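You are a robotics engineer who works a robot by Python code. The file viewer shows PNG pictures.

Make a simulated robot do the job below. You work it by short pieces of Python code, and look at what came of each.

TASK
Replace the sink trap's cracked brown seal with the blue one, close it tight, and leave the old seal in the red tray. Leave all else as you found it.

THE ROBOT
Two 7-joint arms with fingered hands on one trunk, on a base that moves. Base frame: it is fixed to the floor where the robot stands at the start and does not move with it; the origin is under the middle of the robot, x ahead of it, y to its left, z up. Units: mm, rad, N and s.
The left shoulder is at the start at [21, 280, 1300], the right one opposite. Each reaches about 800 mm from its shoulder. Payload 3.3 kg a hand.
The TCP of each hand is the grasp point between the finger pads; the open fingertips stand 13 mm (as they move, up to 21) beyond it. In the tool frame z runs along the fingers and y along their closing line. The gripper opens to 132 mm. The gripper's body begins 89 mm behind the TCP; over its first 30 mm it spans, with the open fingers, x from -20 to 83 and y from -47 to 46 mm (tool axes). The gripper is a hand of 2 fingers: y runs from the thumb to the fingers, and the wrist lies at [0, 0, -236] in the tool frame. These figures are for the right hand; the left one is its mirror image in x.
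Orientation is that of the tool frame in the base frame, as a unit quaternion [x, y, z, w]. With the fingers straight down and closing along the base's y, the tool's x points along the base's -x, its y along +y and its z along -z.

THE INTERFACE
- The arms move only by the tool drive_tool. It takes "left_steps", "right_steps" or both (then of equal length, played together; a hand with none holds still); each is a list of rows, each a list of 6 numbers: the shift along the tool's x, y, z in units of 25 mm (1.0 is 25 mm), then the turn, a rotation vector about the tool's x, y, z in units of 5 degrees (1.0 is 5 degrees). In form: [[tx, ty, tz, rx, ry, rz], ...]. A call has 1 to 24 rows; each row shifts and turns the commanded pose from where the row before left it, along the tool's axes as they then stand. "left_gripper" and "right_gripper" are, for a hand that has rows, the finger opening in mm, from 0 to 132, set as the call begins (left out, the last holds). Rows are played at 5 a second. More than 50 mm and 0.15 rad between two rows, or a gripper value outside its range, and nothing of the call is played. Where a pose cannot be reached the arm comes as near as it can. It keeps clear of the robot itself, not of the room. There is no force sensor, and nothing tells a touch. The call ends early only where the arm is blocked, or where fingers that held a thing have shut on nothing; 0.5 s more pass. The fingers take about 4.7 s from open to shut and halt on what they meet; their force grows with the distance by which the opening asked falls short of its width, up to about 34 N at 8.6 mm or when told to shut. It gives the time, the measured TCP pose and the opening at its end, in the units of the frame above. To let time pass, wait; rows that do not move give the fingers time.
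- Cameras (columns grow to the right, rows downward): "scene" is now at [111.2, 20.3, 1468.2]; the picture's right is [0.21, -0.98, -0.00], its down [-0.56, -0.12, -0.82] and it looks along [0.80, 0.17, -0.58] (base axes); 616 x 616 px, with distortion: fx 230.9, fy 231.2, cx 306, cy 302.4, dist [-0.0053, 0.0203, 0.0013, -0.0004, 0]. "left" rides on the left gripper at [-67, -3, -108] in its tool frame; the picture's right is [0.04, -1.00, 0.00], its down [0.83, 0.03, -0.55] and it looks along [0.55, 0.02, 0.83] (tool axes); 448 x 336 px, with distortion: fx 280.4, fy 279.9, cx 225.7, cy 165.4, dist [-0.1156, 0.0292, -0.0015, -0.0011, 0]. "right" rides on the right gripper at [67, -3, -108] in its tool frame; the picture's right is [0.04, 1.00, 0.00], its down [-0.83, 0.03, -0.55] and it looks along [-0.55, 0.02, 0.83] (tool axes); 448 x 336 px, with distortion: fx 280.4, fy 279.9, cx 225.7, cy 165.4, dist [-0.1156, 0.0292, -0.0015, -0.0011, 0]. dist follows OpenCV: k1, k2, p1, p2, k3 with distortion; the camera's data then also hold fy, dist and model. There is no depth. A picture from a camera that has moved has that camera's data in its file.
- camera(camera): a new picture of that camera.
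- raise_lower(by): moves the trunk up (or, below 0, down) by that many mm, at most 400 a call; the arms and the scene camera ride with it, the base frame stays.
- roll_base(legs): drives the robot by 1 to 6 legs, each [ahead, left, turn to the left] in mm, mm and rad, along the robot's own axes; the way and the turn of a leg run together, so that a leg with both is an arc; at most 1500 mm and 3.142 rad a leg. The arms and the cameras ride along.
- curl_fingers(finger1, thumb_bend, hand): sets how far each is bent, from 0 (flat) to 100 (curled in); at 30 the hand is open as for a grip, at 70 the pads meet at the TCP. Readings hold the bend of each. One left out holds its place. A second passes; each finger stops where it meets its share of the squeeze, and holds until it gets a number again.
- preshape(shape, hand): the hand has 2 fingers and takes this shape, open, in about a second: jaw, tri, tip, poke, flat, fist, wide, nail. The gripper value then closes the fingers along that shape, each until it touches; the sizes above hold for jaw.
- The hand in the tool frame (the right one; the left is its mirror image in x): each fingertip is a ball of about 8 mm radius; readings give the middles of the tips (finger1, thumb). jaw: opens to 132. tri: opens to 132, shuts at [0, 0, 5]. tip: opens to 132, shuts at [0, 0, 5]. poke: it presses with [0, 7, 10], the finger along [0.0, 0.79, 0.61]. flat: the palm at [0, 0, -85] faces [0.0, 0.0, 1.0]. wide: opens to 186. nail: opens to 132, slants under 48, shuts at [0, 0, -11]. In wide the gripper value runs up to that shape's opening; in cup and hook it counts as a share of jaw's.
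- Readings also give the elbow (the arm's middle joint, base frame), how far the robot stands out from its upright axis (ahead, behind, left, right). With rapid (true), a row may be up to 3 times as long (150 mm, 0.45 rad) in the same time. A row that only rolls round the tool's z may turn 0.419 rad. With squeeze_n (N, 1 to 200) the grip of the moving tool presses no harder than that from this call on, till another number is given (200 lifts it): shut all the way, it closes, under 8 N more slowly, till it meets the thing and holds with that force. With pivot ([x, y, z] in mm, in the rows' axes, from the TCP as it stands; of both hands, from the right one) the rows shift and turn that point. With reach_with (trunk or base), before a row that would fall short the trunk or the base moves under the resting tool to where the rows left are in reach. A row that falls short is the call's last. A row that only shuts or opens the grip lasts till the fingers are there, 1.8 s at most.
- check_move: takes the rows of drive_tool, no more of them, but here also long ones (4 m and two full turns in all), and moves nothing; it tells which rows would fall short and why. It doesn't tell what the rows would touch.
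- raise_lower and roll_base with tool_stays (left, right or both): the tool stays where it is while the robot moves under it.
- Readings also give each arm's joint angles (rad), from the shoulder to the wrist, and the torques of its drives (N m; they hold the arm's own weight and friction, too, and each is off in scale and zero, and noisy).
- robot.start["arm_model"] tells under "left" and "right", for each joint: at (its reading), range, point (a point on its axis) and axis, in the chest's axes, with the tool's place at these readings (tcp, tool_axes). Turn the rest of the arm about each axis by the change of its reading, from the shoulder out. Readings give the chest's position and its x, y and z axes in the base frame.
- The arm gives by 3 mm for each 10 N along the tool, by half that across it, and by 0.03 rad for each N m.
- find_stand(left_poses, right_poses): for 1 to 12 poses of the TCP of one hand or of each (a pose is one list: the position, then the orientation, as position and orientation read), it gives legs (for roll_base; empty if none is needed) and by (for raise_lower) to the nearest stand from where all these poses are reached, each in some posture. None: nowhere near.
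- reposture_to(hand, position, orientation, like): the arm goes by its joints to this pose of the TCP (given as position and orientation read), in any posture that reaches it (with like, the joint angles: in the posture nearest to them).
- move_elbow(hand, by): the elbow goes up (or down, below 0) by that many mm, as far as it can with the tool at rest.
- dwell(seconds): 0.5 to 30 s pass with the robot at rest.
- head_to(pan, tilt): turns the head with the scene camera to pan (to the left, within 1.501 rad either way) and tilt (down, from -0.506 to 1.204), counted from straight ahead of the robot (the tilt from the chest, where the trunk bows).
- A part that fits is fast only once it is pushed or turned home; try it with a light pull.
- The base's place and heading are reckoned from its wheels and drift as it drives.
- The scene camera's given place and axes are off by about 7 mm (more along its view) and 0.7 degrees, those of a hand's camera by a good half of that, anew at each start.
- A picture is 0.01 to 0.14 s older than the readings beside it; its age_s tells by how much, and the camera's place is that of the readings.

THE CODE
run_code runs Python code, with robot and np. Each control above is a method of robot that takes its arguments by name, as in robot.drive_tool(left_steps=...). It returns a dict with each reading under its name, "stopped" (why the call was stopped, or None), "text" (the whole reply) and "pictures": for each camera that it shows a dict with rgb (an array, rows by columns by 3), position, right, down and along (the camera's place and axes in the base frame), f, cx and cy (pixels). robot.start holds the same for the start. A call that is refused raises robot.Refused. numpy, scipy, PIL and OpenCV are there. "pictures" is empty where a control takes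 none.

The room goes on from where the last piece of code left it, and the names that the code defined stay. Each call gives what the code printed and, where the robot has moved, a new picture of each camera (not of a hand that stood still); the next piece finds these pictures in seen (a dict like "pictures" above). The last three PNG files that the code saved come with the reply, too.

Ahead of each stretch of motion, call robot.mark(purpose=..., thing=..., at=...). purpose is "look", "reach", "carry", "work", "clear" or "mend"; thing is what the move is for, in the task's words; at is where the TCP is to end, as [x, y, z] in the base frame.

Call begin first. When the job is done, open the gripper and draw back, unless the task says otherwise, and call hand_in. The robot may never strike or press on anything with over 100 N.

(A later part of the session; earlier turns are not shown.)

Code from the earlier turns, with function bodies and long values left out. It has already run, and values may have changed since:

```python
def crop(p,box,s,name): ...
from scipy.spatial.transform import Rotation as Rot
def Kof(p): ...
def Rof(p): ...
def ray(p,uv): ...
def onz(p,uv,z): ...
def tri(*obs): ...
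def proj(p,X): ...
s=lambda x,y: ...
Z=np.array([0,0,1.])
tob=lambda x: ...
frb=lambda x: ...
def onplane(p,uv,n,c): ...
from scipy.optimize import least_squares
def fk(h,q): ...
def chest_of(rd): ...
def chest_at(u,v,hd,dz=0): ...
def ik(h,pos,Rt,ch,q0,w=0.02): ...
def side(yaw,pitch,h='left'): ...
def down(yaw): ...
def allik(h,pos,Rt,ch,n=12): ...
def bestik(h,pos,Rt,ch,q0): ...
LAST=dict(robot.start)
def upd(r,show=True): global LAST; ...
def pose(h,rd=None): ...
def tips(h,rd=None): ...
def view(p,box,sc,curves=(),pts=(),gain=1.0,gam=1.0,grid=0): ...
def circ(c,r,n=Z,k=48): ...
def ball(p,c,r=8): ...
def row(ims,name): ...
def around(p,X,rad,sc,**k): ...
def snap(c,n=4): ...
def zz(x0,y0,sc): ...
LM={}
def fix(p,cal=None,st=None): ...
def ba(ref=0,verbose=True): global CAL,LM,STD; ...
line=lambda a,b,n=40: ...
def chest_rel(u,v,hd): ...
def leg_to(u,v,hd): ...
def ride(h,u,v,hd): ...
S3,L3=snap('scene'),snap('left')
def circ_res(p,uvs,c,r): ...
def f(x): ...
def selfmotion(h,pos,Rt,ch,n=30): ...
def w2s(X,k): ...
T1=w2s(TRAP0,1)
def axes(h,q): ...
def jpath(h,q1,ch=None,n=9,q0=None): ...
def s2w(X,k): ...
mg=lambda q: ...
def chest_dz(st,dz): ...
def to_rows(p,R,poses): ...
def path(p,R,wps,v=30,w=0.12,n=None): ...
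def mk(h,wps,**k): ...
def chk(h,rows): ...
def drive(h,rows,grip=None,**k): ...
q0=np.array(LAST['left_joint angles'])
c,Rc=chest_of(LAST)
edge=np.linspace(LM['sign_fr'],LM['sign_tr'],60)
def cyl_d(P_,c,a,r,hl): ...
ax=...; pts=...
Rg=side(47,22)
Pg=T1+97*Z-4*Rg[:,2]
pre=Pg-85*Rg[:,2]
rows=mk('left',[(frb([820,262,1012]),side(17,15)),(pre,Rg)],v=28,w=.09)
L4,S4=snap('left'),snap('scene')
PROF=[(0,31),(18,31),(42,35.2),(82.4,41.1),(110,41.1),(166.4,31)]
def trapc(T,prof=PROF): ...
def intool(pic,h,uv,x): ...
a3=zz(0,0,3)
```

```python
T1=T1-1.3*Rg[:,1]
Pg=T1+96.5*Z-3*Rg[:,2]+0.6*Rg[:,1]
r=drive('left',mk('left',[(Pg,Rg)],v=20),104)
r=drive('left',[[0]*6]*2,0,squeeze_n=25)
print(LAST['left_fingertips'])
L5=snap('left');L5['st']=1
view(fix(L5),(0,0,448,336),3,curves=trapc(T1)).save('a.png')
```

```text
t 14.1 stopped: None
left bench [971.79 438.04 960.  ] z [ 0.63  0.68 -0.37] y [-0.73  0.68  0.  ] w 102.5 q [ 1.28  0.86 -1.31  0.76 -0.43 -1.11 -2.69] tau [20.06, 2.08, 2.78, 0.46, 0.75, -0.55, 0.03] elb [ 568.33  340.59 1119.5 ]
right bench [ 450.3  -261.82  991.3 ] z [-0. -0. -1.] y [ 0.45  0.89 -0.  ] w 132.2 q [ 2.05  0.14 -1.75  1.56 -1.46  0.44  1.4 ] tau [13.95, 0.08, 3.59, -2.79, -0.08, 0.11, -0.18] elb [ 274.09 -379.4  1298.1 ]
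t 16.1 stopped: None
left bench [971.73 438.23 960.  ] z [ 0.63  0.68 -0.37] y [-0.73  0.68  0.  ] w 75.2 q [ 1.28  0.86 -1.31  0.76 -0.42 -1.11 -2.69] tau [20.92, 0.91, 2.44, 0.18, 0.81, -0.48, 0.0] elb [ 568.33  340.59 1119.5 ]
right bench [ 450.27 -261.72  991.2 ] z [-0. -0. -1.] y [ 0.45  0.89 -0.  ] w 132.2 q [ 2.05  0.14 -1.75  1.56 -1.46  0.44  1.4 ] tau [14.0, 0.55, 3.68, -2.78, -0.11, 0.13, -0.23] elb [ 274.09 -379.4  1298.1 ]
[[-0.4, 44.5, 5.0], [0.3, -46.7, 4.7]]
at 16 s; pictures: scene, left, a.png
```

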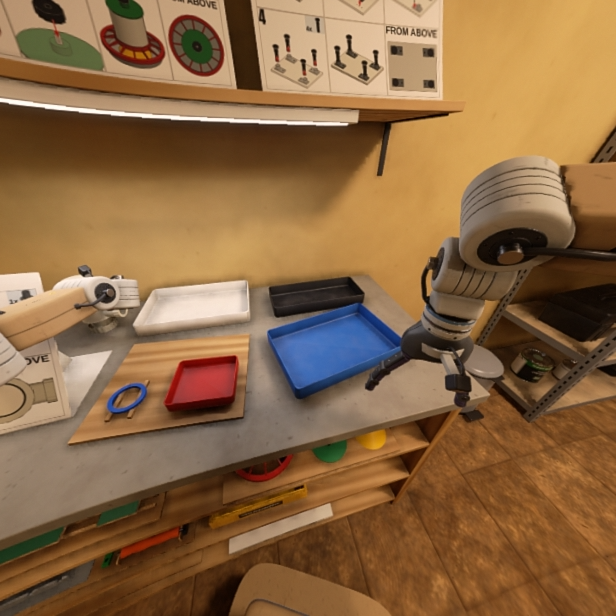

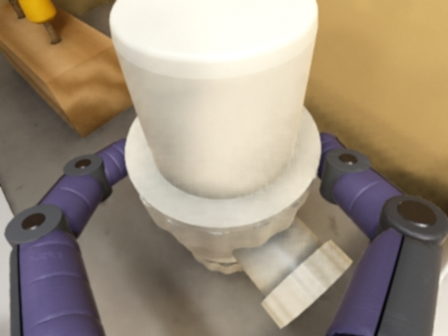

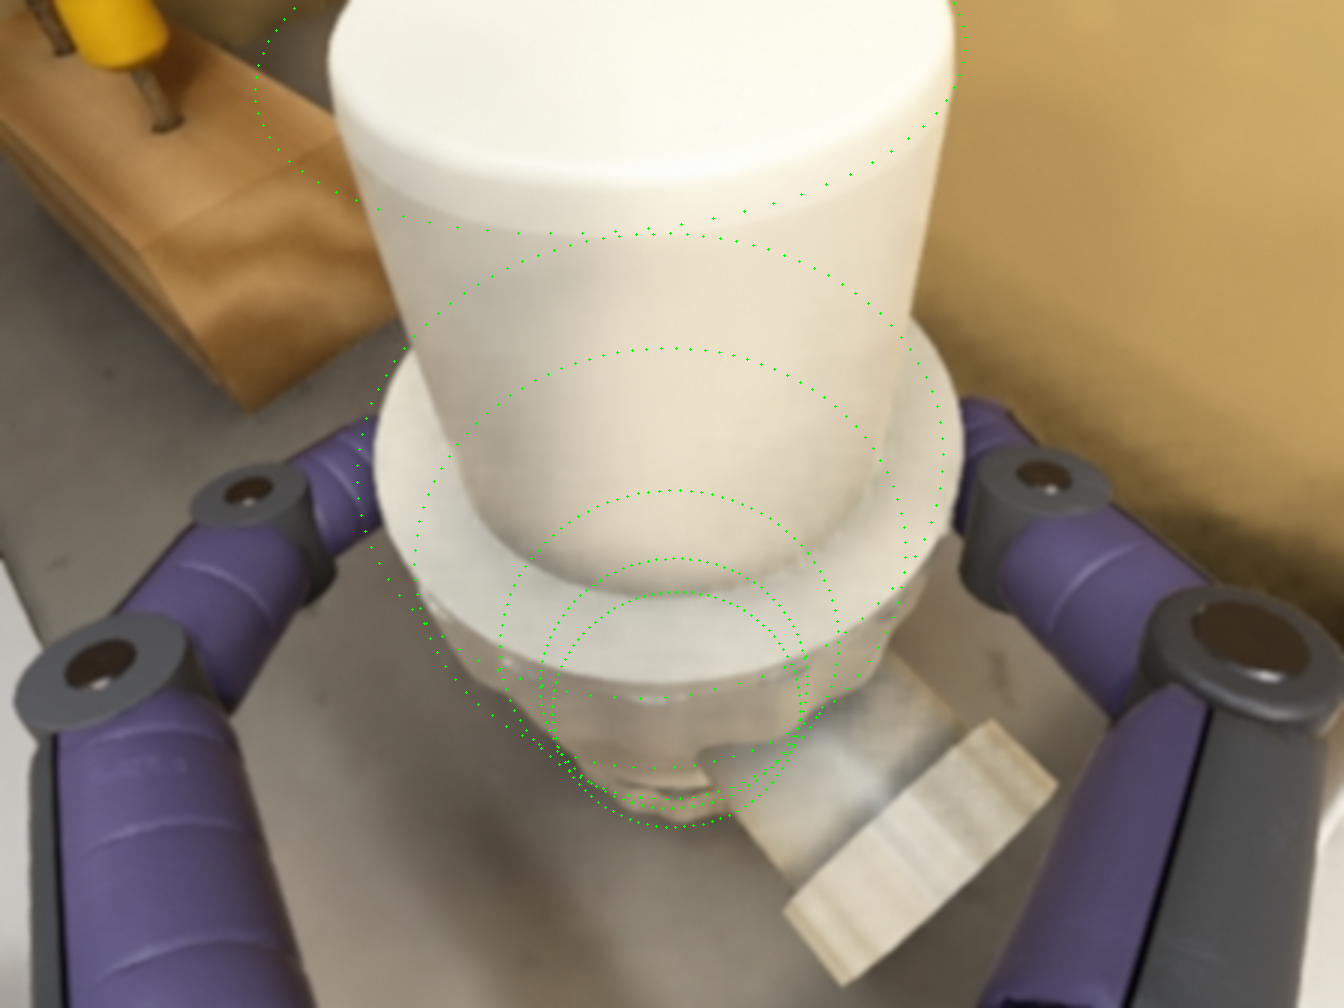

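```python
GP,GR=pose('left');HOME=(GP.copy(),GR.copy())
Wk=frb([528,-65,861.2])
robot.mark(purpose='carry',thing='sink trap',at=(Wk+98.8*Z).tolist())
hz=Rg[:,2]*[1,1,0];hz/=np.linalg.norm(hz)
r=drive('left',mk('left',[(GP+20*Z,Rg),(GP+55*Z-22*hz,Rg)],v=15))
L6=snap('left');L6['st']=1
row([view(L5,(60,0,400,336),2),view(L6,(60,0,400,336),2)],'a.png')
```

```text
t 17.6 stopped: None
left bench [ 957.56  420.76 1014.3 ] z [ 0.63  0.68 -0.37] y [-0.73  0.68 -0.  ] w 75.2 q [ 1.36  0.94 -1.22  0.98 -0.68 -1.26 -2.58] tau [22.56, 0.57, 3.96, 0.9, 0.94, -1.22, 0.07] elb [ 564.73  362.56 1143.3 ]
right bench [ 450.43 -261.57  991.2 ] z [-0. -0. -1.] y [ 0.45  0.89 -0.  ] w 132.2 q [ 2.05  0.15 -1.75  1.56 -1.46  0.44  1.4 ] tau [14.13, -0.27, 3.11, -2.64, -0.08, 0.13, -0.29] elb [ 275.54 -381.89 1299.6 ]
at 18 s; pictures: scene, left, a.png
```

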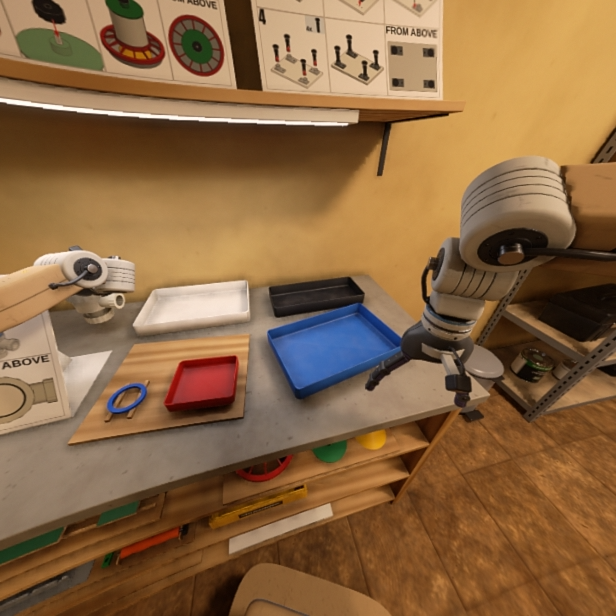

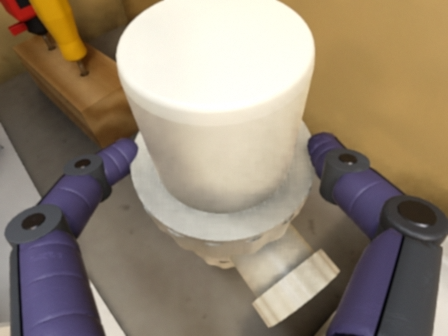

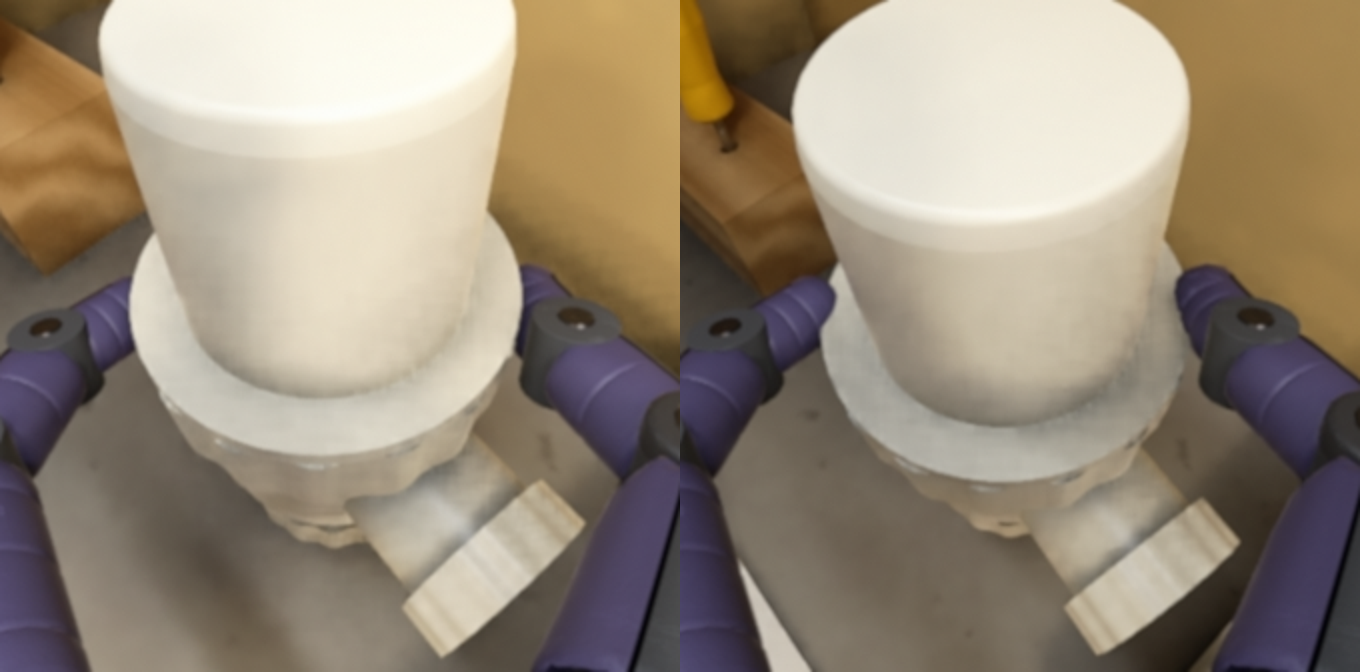

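```python
print(LAST['clock'],LAST['left_fingertips'],LAST['left_bend'])
L7=snap('left',2);L7['st']=1;print(LAST['clock'],np.abs(L7['rgb'].astype(int)-L6['rgb']).mean())
view(L7,(0,0,448,336),3,gam=1.6).save('a.png');view(L5,(0,0,448,336),3,gam=1.6).save('b.png')
```

```text
17.6 [[-0.4, 44.5, 5.0], [0.3, -46.7, 4.7]] [48.0, 47.0]
17.6 0.7761058850623582
at 18 s; pictures: a.png, b.png
```

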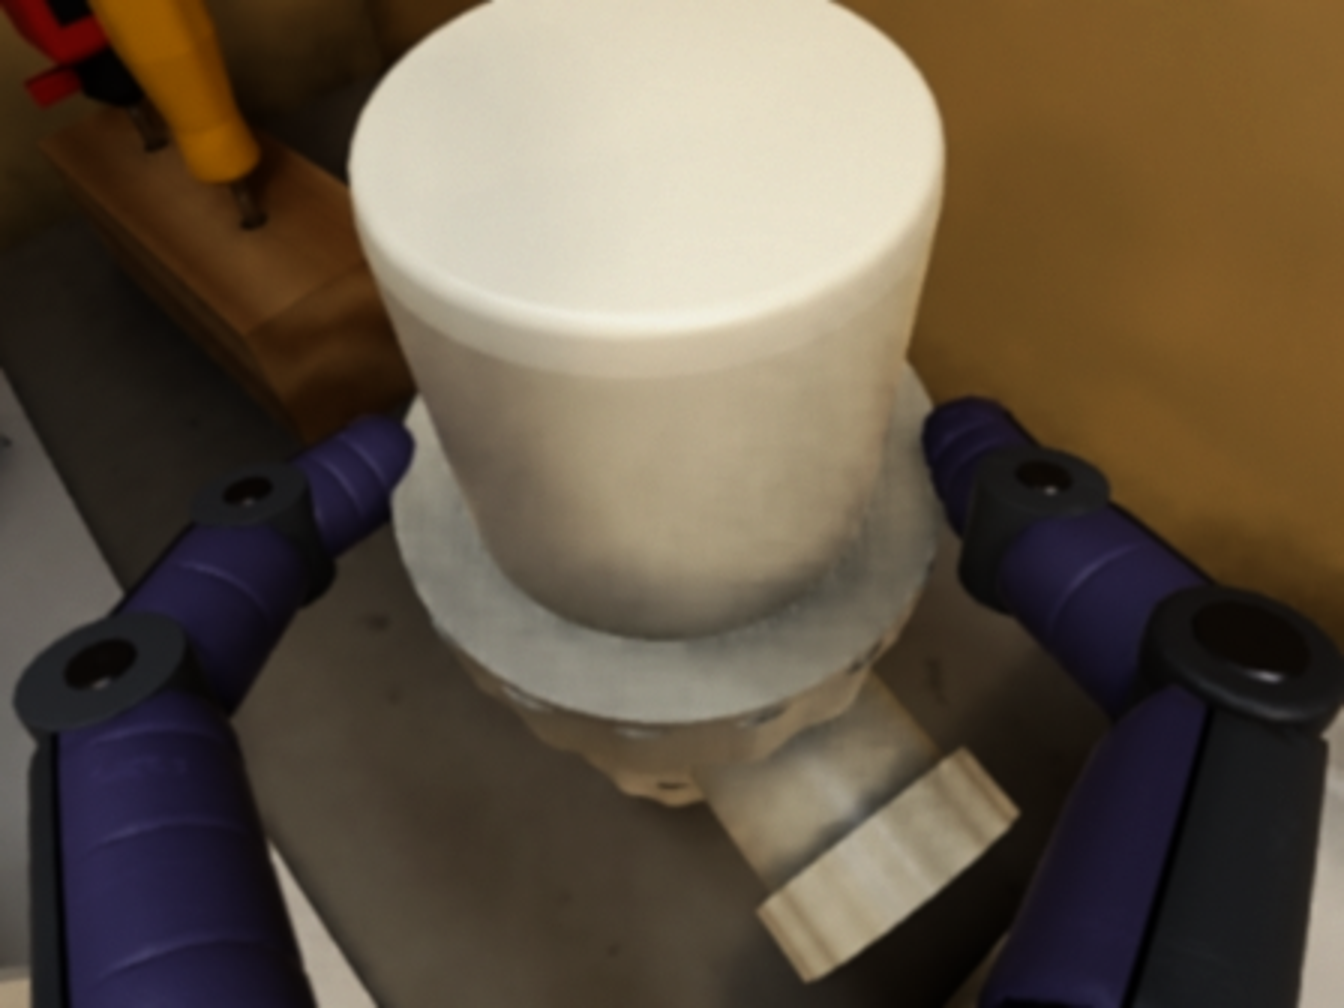

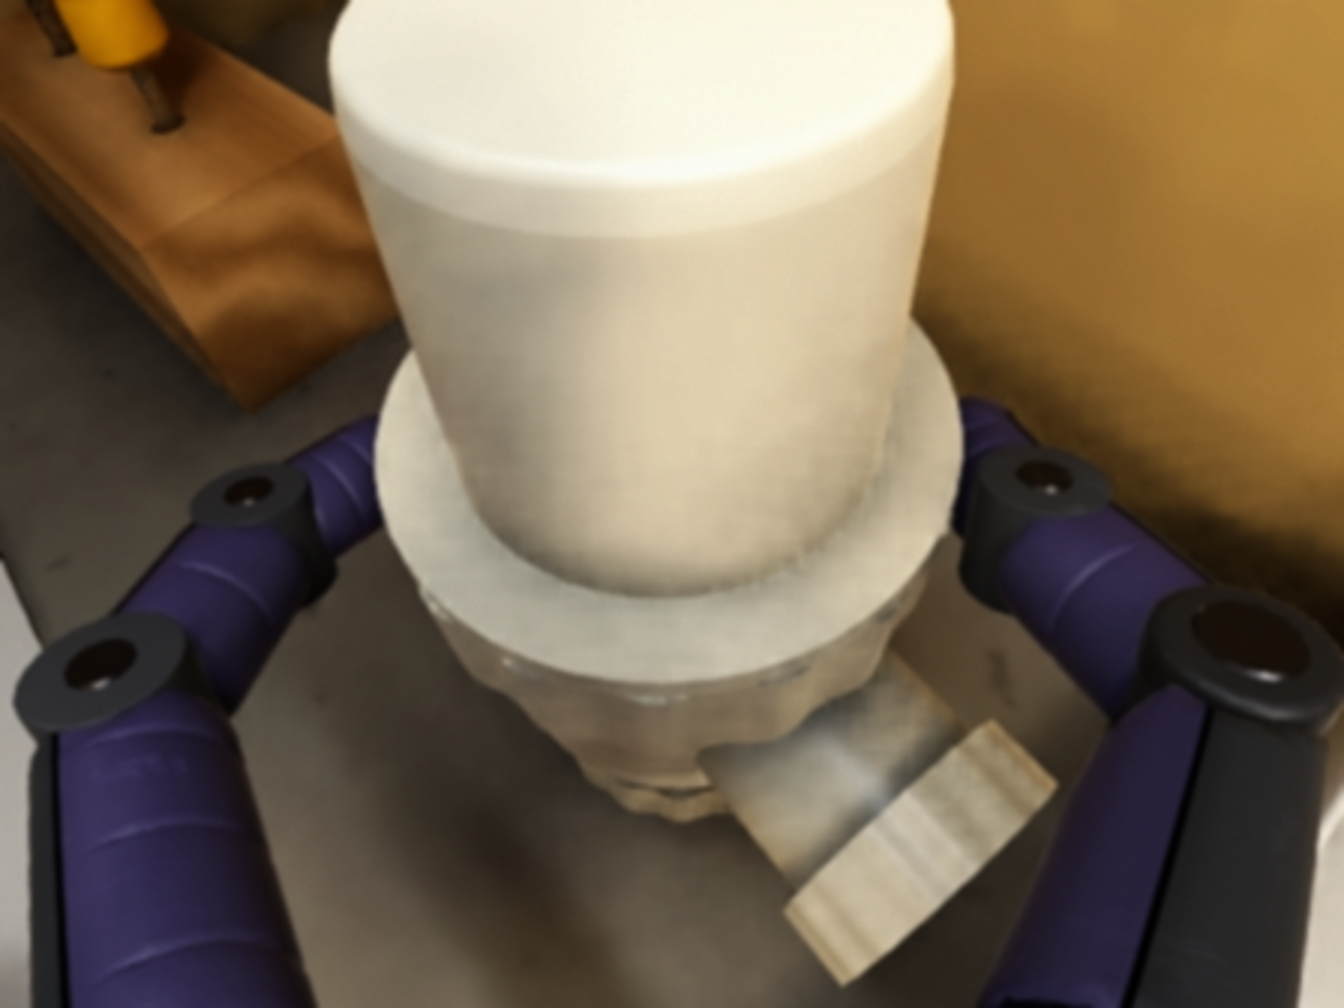

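```python
A=lambda l:[a3(*a) for a in l]
D={'L5':(L5,A([(410,352),(383,410),(376,470),(395,550),(450,622),(550,670),(660,682),(780,655),(880,595),(940,525),(963,440),(945,365),(912,318)]),A([(350,3),(329,60),(350,120),(430,162),(540,182),(640,185),(760,170),(870,128),(935,80),(954,30)]),A([(490,530),(560,578),(660,598),(760,582),(840,535)])),
'L7':(L7,A([(418,395),(393,510),(410,585),(470,665),(560,708),(660,722),(770,703),(860,650),(920,575),(912,365)]),A([(492,2),(400,65),(350,170),(385,265),(480,320),(620,341),(760,322),(880,262),(943,160),(915,70),(835,2)]),A([(505,570),(570,620),(665,638),(760,618),(840,565)]))}
def tp(x): return x[:3],Rot.from_rotvec([x[3]/100,x[4]/100,0]).as_matrix()@Z
def f(x):
    res=[];rc,rt,rb,hh=x[10:]
    for i,(k,(p,c1,c2,c3)) in enumerate(D.items()):
        o,n=tp(x[5*i:5*i+5]);fp=fix(p)
        for uvs,c,r_ in ((c1,o,rc),(c2,o+hh*n,rt),(c3,o,rb)):
            res.append(cres(fp,uvs,c,r_,n))
    res.append([x[3]*3,x[4]*3,(x[2]-971.2)*2,(hh-56)*.5]);return np.concatenate(res)
def cres(p,uvs,c,r,n=Z):
    pp=proj(p,circ(c,r,n,k=720));out=[]
    for uv in uvs:
        d=pp-np.array(uv);i=np.argmin((d**2).sum(1));t=pp[(i+1)%720]-pp[i-1];t/=np.linalg.norm(t);out.append(t[0]*d[i,1]-t[1]*d[i,0])
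    return np.array(out)
def lsq(f,x0,**k):
    x0=np.array(x0,float);r=least_squares(lambda d:f(x0+d-100),np.full(len(x0),100.),diff_step=1e-4,**k);r.x=x0+r.x-100;return r
p7,R7=pose('left',L7['rd'])
r=lsq(f,np.r_[T1+110*Z,0,0,T1+100*Z+p7-GP,0,0,40,28,29,56])
print(r.x[10:],np.abs(r.fun).max())
for i,(k,v) in enumerate(D.items()):
    o,n=tp(r.x[5*i:5*i+5]);m=tips('left',v[0]['rd']).mean(0);print(k,tob(o),'rel tips: fwd,left,up',(o-m)@hz,(o-m)@Rg[:,1],(o-m)[2],'tilt fwd,left deg',np.degrees([n@hz,n@Rg[:,1]]))
```

```text
[41.6  28.02 30.68 56.1 ] 2.752966669210881
L5 [976.65 439.89 971.2 ] rel tips: fwd,left,up 0.04702358826286271 -1.3867221026541157 12.973853002108171 tilt fwd,left deg [ 0.04 -0.  ]
L7 [ 959.48  423.58 1015.97] rel tips: fwd,left,up -1.1509235816055776 1.6268404293605319 3.4295825282708847 tilt fwd,left deg [-4.13  0.03]
at 18 s; pictures: none, as the robot has not moved
```

```python
o7,n7=tp(r.x[5:10]);o5,n5=tp(r.x[0:5])
PROF=[(0,31),(18,31),(42,35.2),(82.4,41.3),(110,41.3),(166,28)]
def trapn(T,n,prof=PROF): return [circ(T+z*n,r_,n,k=90) for z,r_ in prof]
S7=snap('scene');S7['st']=1
row([view(fix(L5),(100,0,360,336),2.5,curves=trapn(o5-110*n5,n5)),view(fix(L7),(100,0,360,336),2.5,curves=trapn(o7-110*n7,n7))],'a.png')
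view(fix(S7),(50,260,150,340),10,curves=trapn(o7-110*n7,n7,PROF[:3])).save('b.png')
```

```text
at 18 s; pictures: a.png, b.png
```

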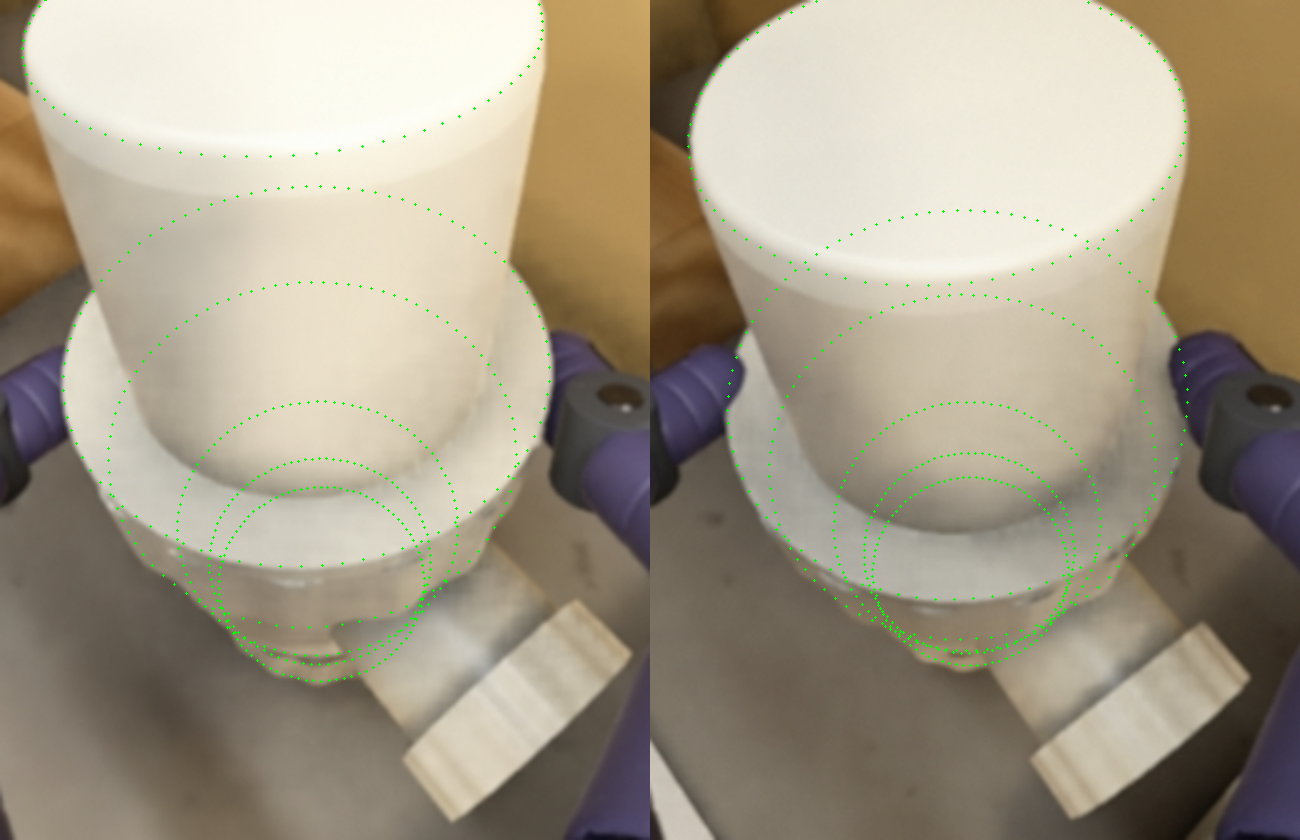

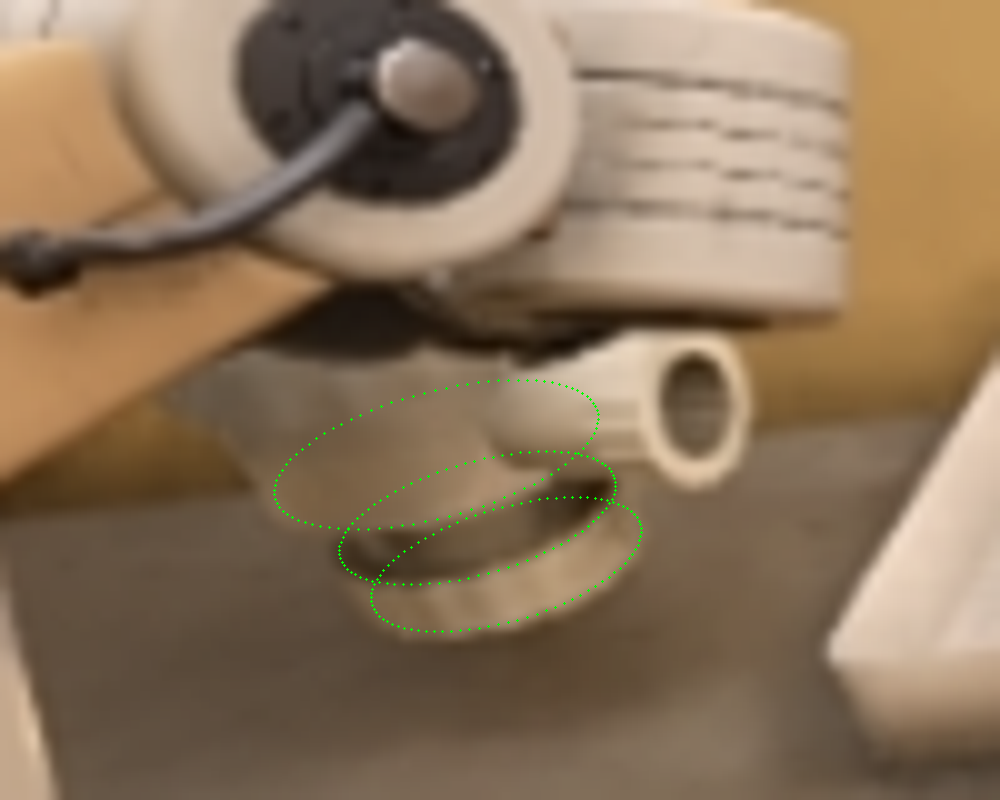

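```python
p,R=pose('left');Rg2=side(47,24.5)
Pd=p-45.3*Z
robot.mark(purpose='mend',thing='sink trap',at=Pd.tolist())
r=drive('left',mk('left',[(Pd+10*Z,Rg2),(Pd,Rg2)],v=12))
r=drive('left',[[0]*6],98)
L8=snap('left');L8['st']=1
T2=o7*[1,1,0]+[0,0,861.2]
view(fix(L8),(0,0,448,336),3,curves=trapn(T2,Z)).save('a.png')
```

```text
t 18.9 stopped: None
left bench [956.85 421.07 969.1 ] z [ 0.62  0.66 -0.42] y [-0.73  0.68 -0.  ] w 75.2 q [ 1.3   0.9  -1.24  0.89 -0.63 -1.19 -2.56] tau [20.65, 1.27, 3.09, 0.67, 0.83, -0.71, -0.01] elb [ 568.95  352.75 1132.3 ]
right bench [ 450.27 -261.72  991.3 ] z [-0. -0. -1.] y [ 0.45  0.89 -0.  ] w 132.2 q [ 2.05  0.15 -1.75  1.57 -1.46  0.44  1.4 ] tau [13.78, -0.12, 3.37, -2.77, 0.0, 0.14, -0.26] elb [ 276.38 -381.54 1302.4 ]
t 20.1 stopped: None
left bench [956.68 420.92 969.4 ] z [ 0.62  0.66 -0.42] y [-0.73  0.68 -0.  ] w 99.4 q [ 1.3   0.9  -1.24  0.89 -0.63 -1.19 -2.56] tau [20.11, 1.3, 3.08, 0.53, 0.66, -0.65, -0.01] elb [ 568.95  352.75 1132.3 ]
right bench [ 450.27 -261.72  991.2 ] z [-0. -0. -1.] y [ 0.45  0.89 -0.  ] w 132.2 q [ 2.05  0.14 -1.75  1.56 -1.46  0.44  1.4 ] tau [14.08, 0.3, 3.22, -2.74, -0.06, 0.12, -0.17] elb [ 276.34 -379.99 1300.9 ]
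at 20 s; pictures: scene, left, a.png
```

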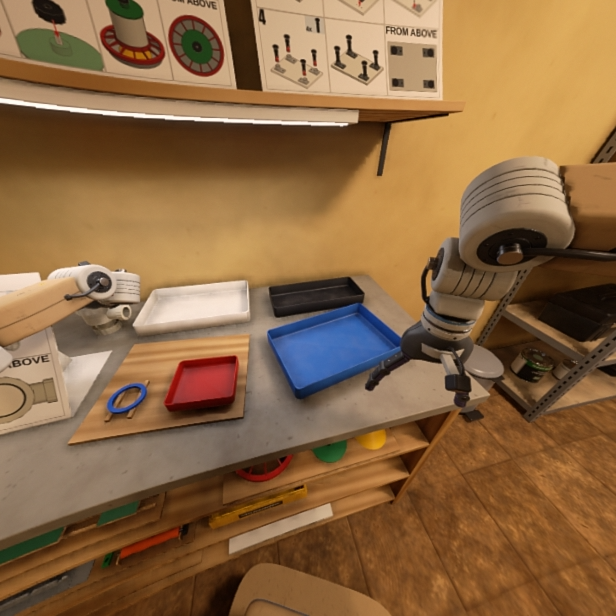

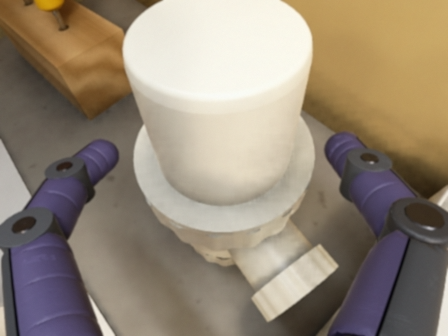

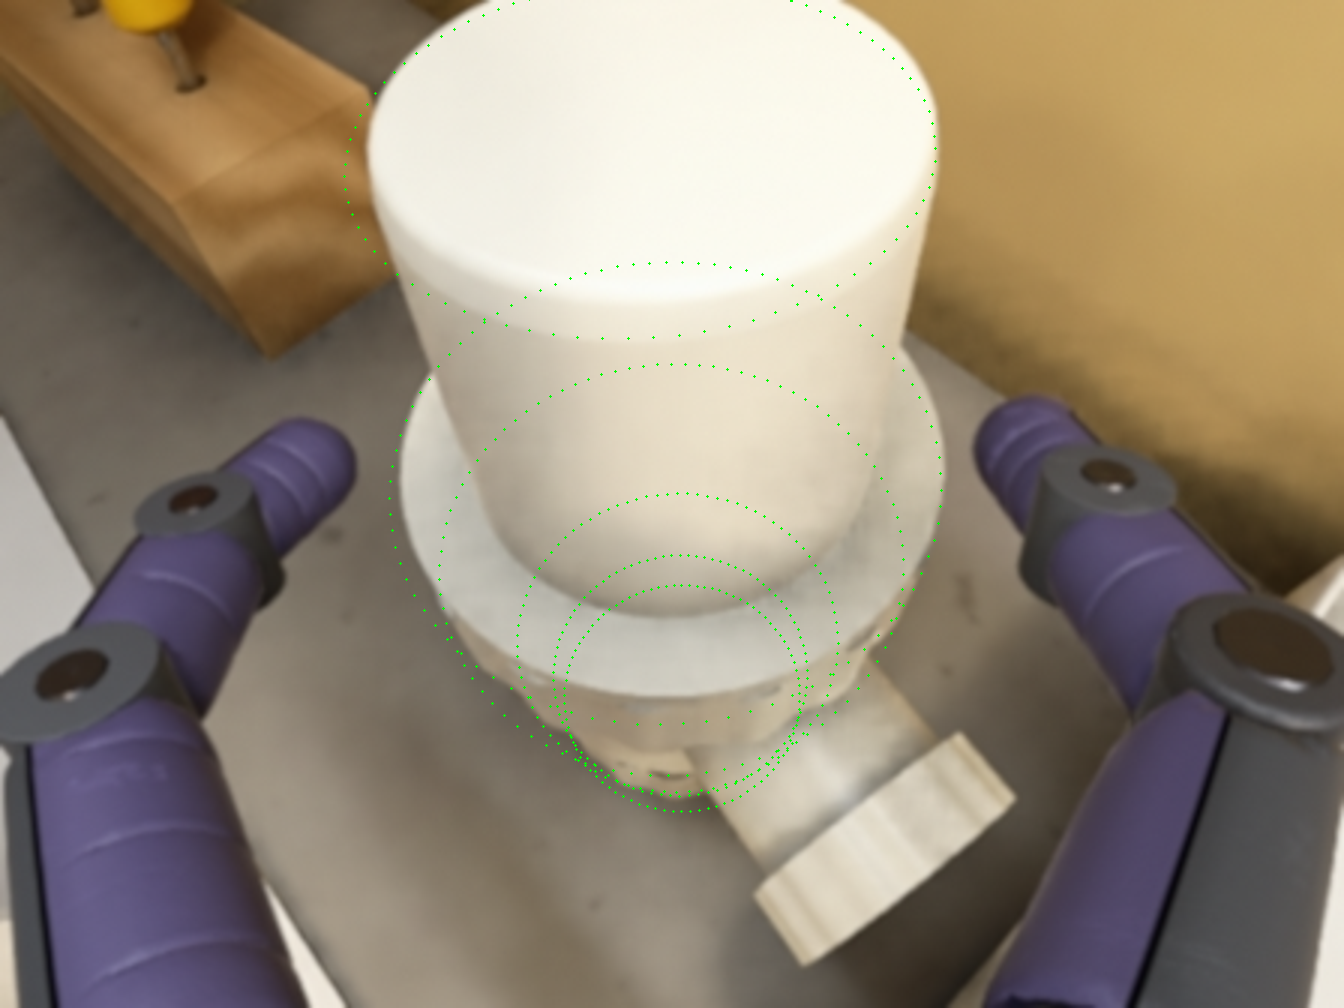

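```python
uv=A([(432,372),(401,470),(425,575),(490,648),(570,684),(660,696),(770,677),(860,625),(925,545),(945,465),(905,348)])
r=lsq(lambda x:cres(fix(L8),uv,[x[0],x[1],971.2],x[2]),[*T2[:2],41]);print(r.x,np.abs(r.fun).max())
T2=np.array([*r.x[:2],861.2]);print(tob(T2))
m=tips('left').mean(0);p,R=pose('left');print('rel',(T2-m)@hz,(T2-m)@Rg[:,1])
tgt=T2+79*Z+2*hz+(p-m)
robot.mark(purpose='mend',thing='sink trap',at=tgt.tolist())
r=drive('left',mk('left',[(tgt,Rg2)],v=15))
r=drive('left',[[0]*6]*3,0,squeeze_n=200)
print(LAST['left_fingertips'])
L9=snap('left');L9['st']=1
view(fix(L9),(0,0,448,336),3,curves=trapn(T2,Z)).save('a.png')
```

```text
[1043.45  139.04   41.43] 1.287546800761246
[962.69 425.84 861.2 ]
rel 3.0379358326486305 -0.442467522525086
t 21.0 stopped: None
left bench [960.97 424.78 943.4 ] z [ 0.62  0.67 -0.41] y [-0.73  0.68  0.  ] w 100.0 q [ 1.27  0.86 -1.31  0.81 -0.54 -1.13 -2.57] tau [20.09, 1.97, 2.83, 0.55, 0.68, -0.66, 0.04] elb [ 568.81  343.23 1121.  ]
right bench [ 450.39 -261.79  991.2 ] z [-0. -0. -1.] y [ 0.45  0.89 -0.  ] w 132.2 q [ 2.05  0.14 -1.75  1.56 -1.46  0.44  1.4 ] tau [14.58, 0.93, 3.04, -3.01, -0.08, 0.18, -0.2] elb [ 275.03 -377.98 1302.7 ]
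t 23.1 stopped: None
left bench [961.12 424.61 940.9 ] z [ 0.62  0.67 -0.41] y [-0.73  0.68  0.  ] w 66.2 q [ 1.27  0.86 -1.31  0.81 -0.54 -1.13 -2.57] tau [23.0, 1.87, 2.66, -0.38, 1.1, -1.05, -0.07] elb [ 567.07  343.14 1119.3 ]
right bench [ 450.39 -261.79  991.3 ] z [-0. -0. -1.] y [ 0.45  0.89 -0.  ] w 132.2 q [ 2.05  0.15 -1.75  1.57 -1.46  0.44  1.4 ] tau [14.02, 0.35, 3.7, -3.13, -0.1, 0.18, -0.14] elb [ 274.4  -381.91 1301.8 ]
[[0.2, 42.5, 5.1], [0.7, -42.1, 4.0]]
at 23 s; pictures: scene, left, a.png
```

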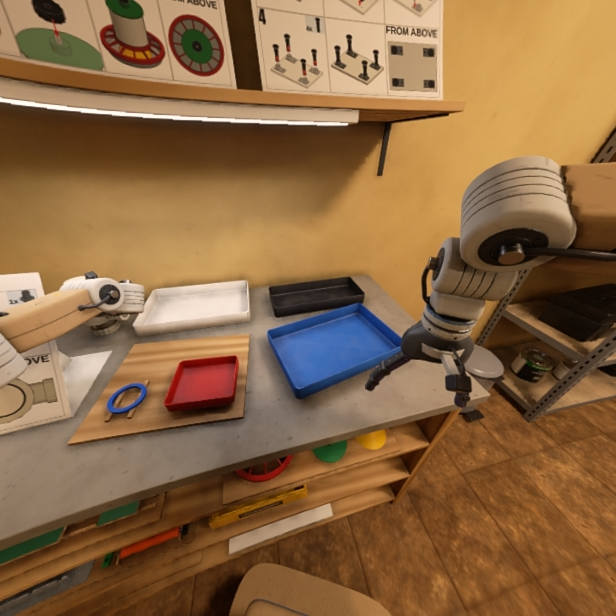

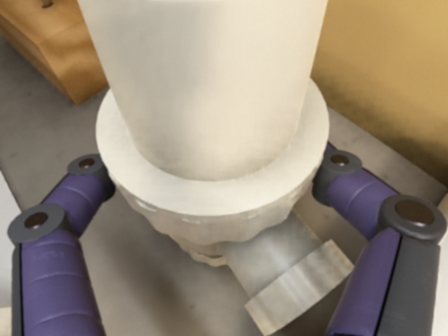

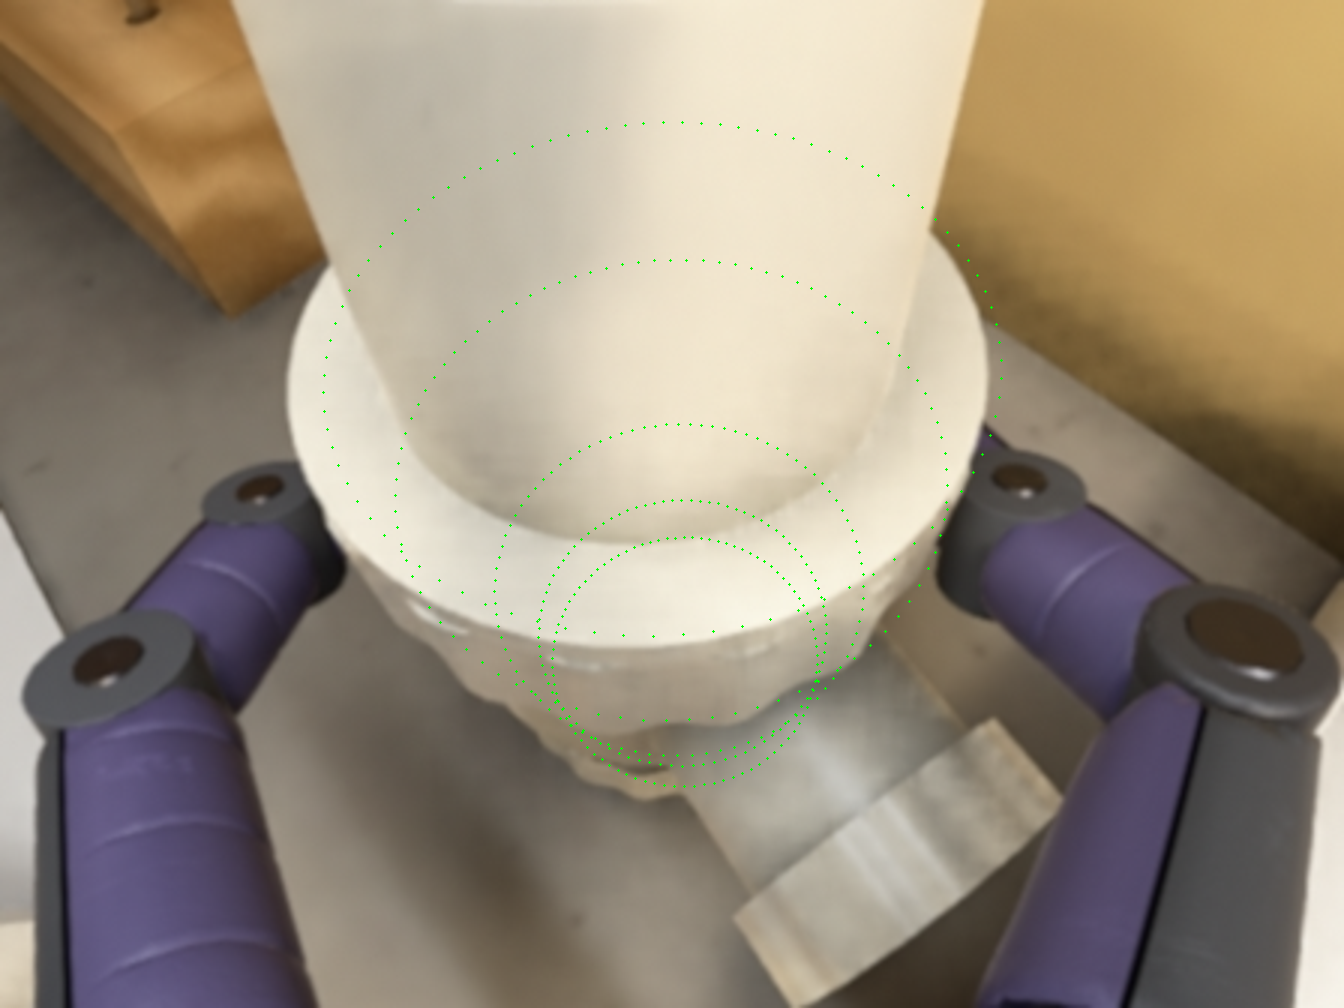

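```python
GP2,GR2=pose('left')
robot.mark(purpose='carry',thing='sink trap',at=(Wk+80*Z).tolist())
r=drive('left',mk('left',[(GP2+25*Z,GR2),(GP2+62*Z-25*hz,GR2)],v=15))
L10,S10=snap('left'),snap('scene');L10['st']=S10['st']=1
print(LAST['left_fingertips'],LAST['clock'])
row([view(L9,(60,0,400,336),2),view(L10,(60,0,400,336),2)],'a.png')
view(fix(S10),(50,260,150,340),10,curves=trapn(T2+pose('left')[0]-GP2,Z,PROF[:3])).save('b.png')
```

```text
t 24.6 stopped: None
left bench [ 943.5   407.18 1003.7 ] z [ 0.62  0.67 -0.41] y [-0.73  0.68  0.  ] w 66.3 q [ 1.32  0.93 -1.12  1.02 -0.82 -1.31 -2.49] tau [23.28, 1.38, 3.6, 1.32, 0.78, -1.34, -0.03] elb [ 570.8   358.91 1138.8 ]
right bench [ 450.27 -261.72  991.3 ] z [-0. -0. -1.] y [ 0.45  0.89 -0.  ] w 132.2 q [ 2.05  0.15 -1.75  1.56 -1.46  0.44  1.4 ] tau [13.8, -0.61, 3.35, -2.59, -0.04, 0.09, -0.18] elb [ 273.96 -381.1  1300.5 ]
[[0.2, 42.5, 5.1], [0.7, -42.1, 4.0]] 24.6
at 25 s; pictures: scene, left, a.png, b.png
```

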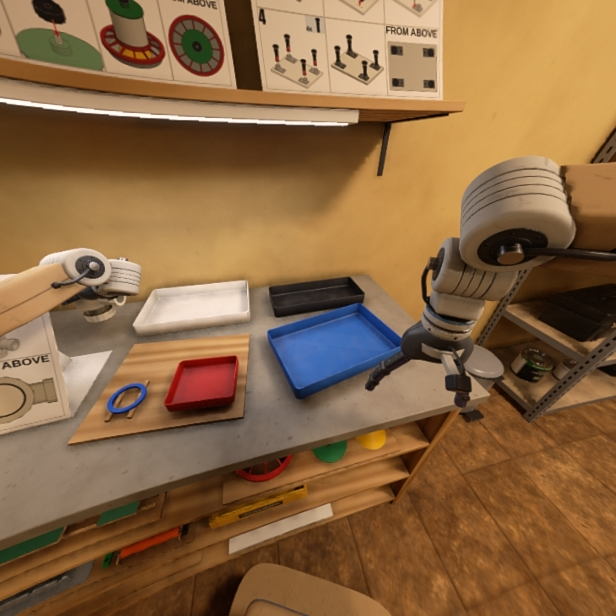

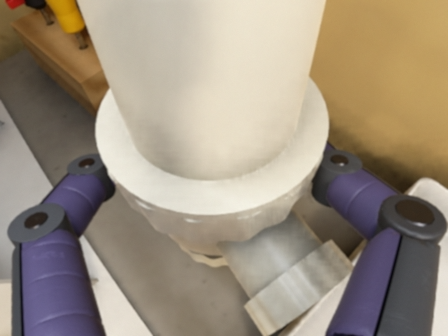

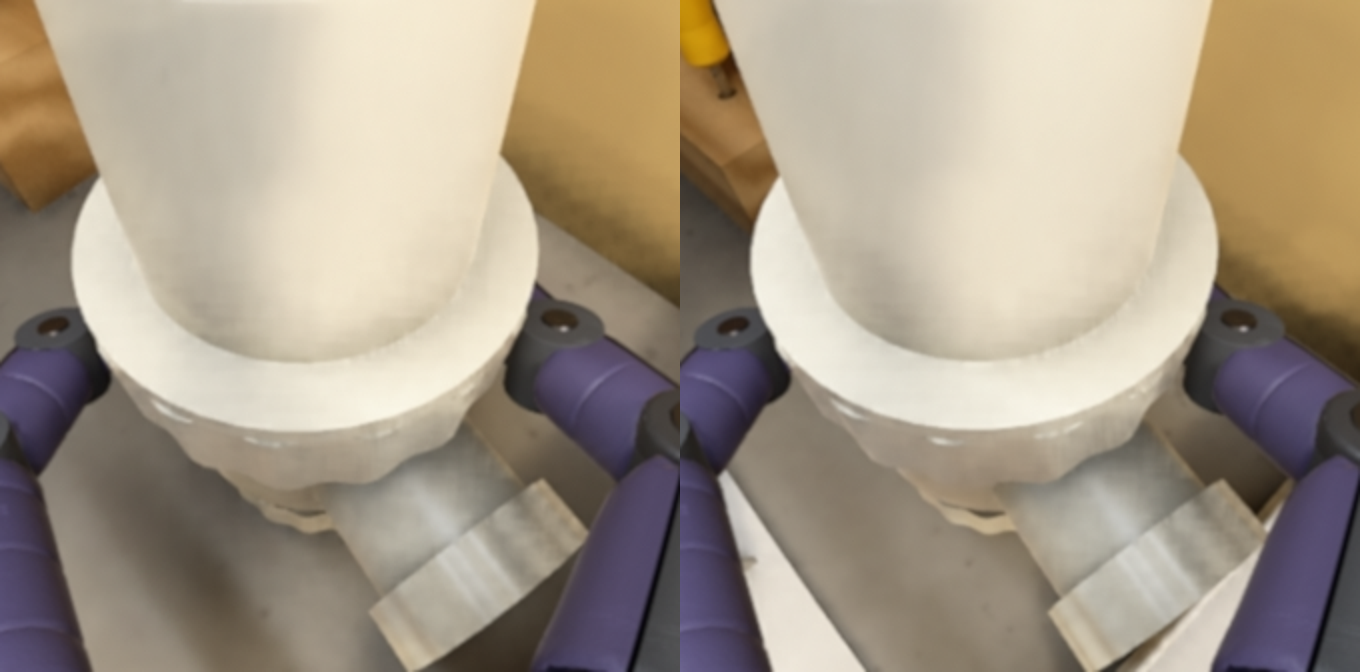

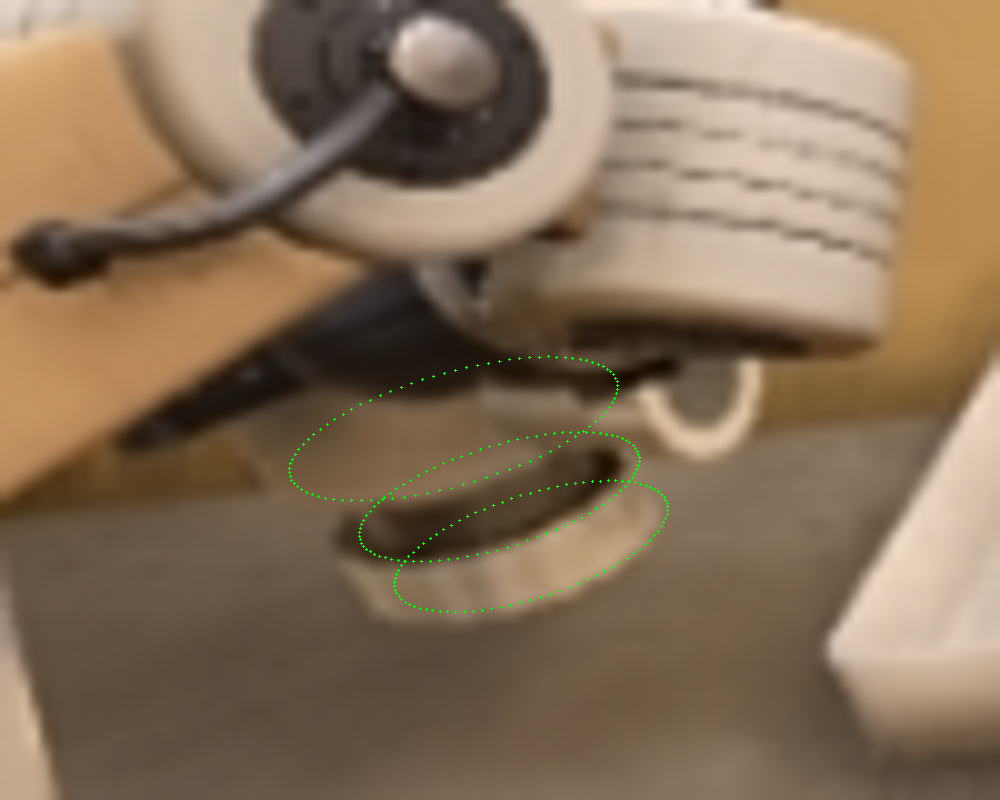

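```python
rows=mk('left',[(frb([880,335,1010]),side(38,24.5)),(frb([790,200,1008]),side(8,24.5)),(frb([680,50,1000]),side(-22,24.5))],v=30,w=.09)
t=robot.check_move(left_steps=rows)['text'];print(len(rows),t)
if 'every row is in reach' in t:
    r=drive('left',rows)
    if not r['stopped']:
        r=upd(robot.raise_lower(by=120,tool_stays='left'))
L11,S11=snap('left'),snap('scene');L11['st']=S11['st']=1
print(LAST['chest position'],LAST['chest axes'])
view(L11,(0,0,448,336),3,gam=1.5).save('a.png')
```

```text
17 left hand would fall short: row 11, 14 (row 11: joint 3, 5 at its end (1 is at the shoulder); short by 20.0 mm and 0.052 rad; another posture of the arm reaches the last pose; with reach_with the robot looks for a place from which the rows are in reach)
left fingertips at the last pose, as now bent (base frame): [[695.0, -113.0, 998.0], [642.0, -178.0, 998.0]]
[155.7, -32.9, 1179.7] [[0.7295, -0.6831, -0.0342], [0.6835, 0.73, -0.0022], [0.0264, -0.0218, 0.9994]]
at 25 s; pictures: scene, a.png
```

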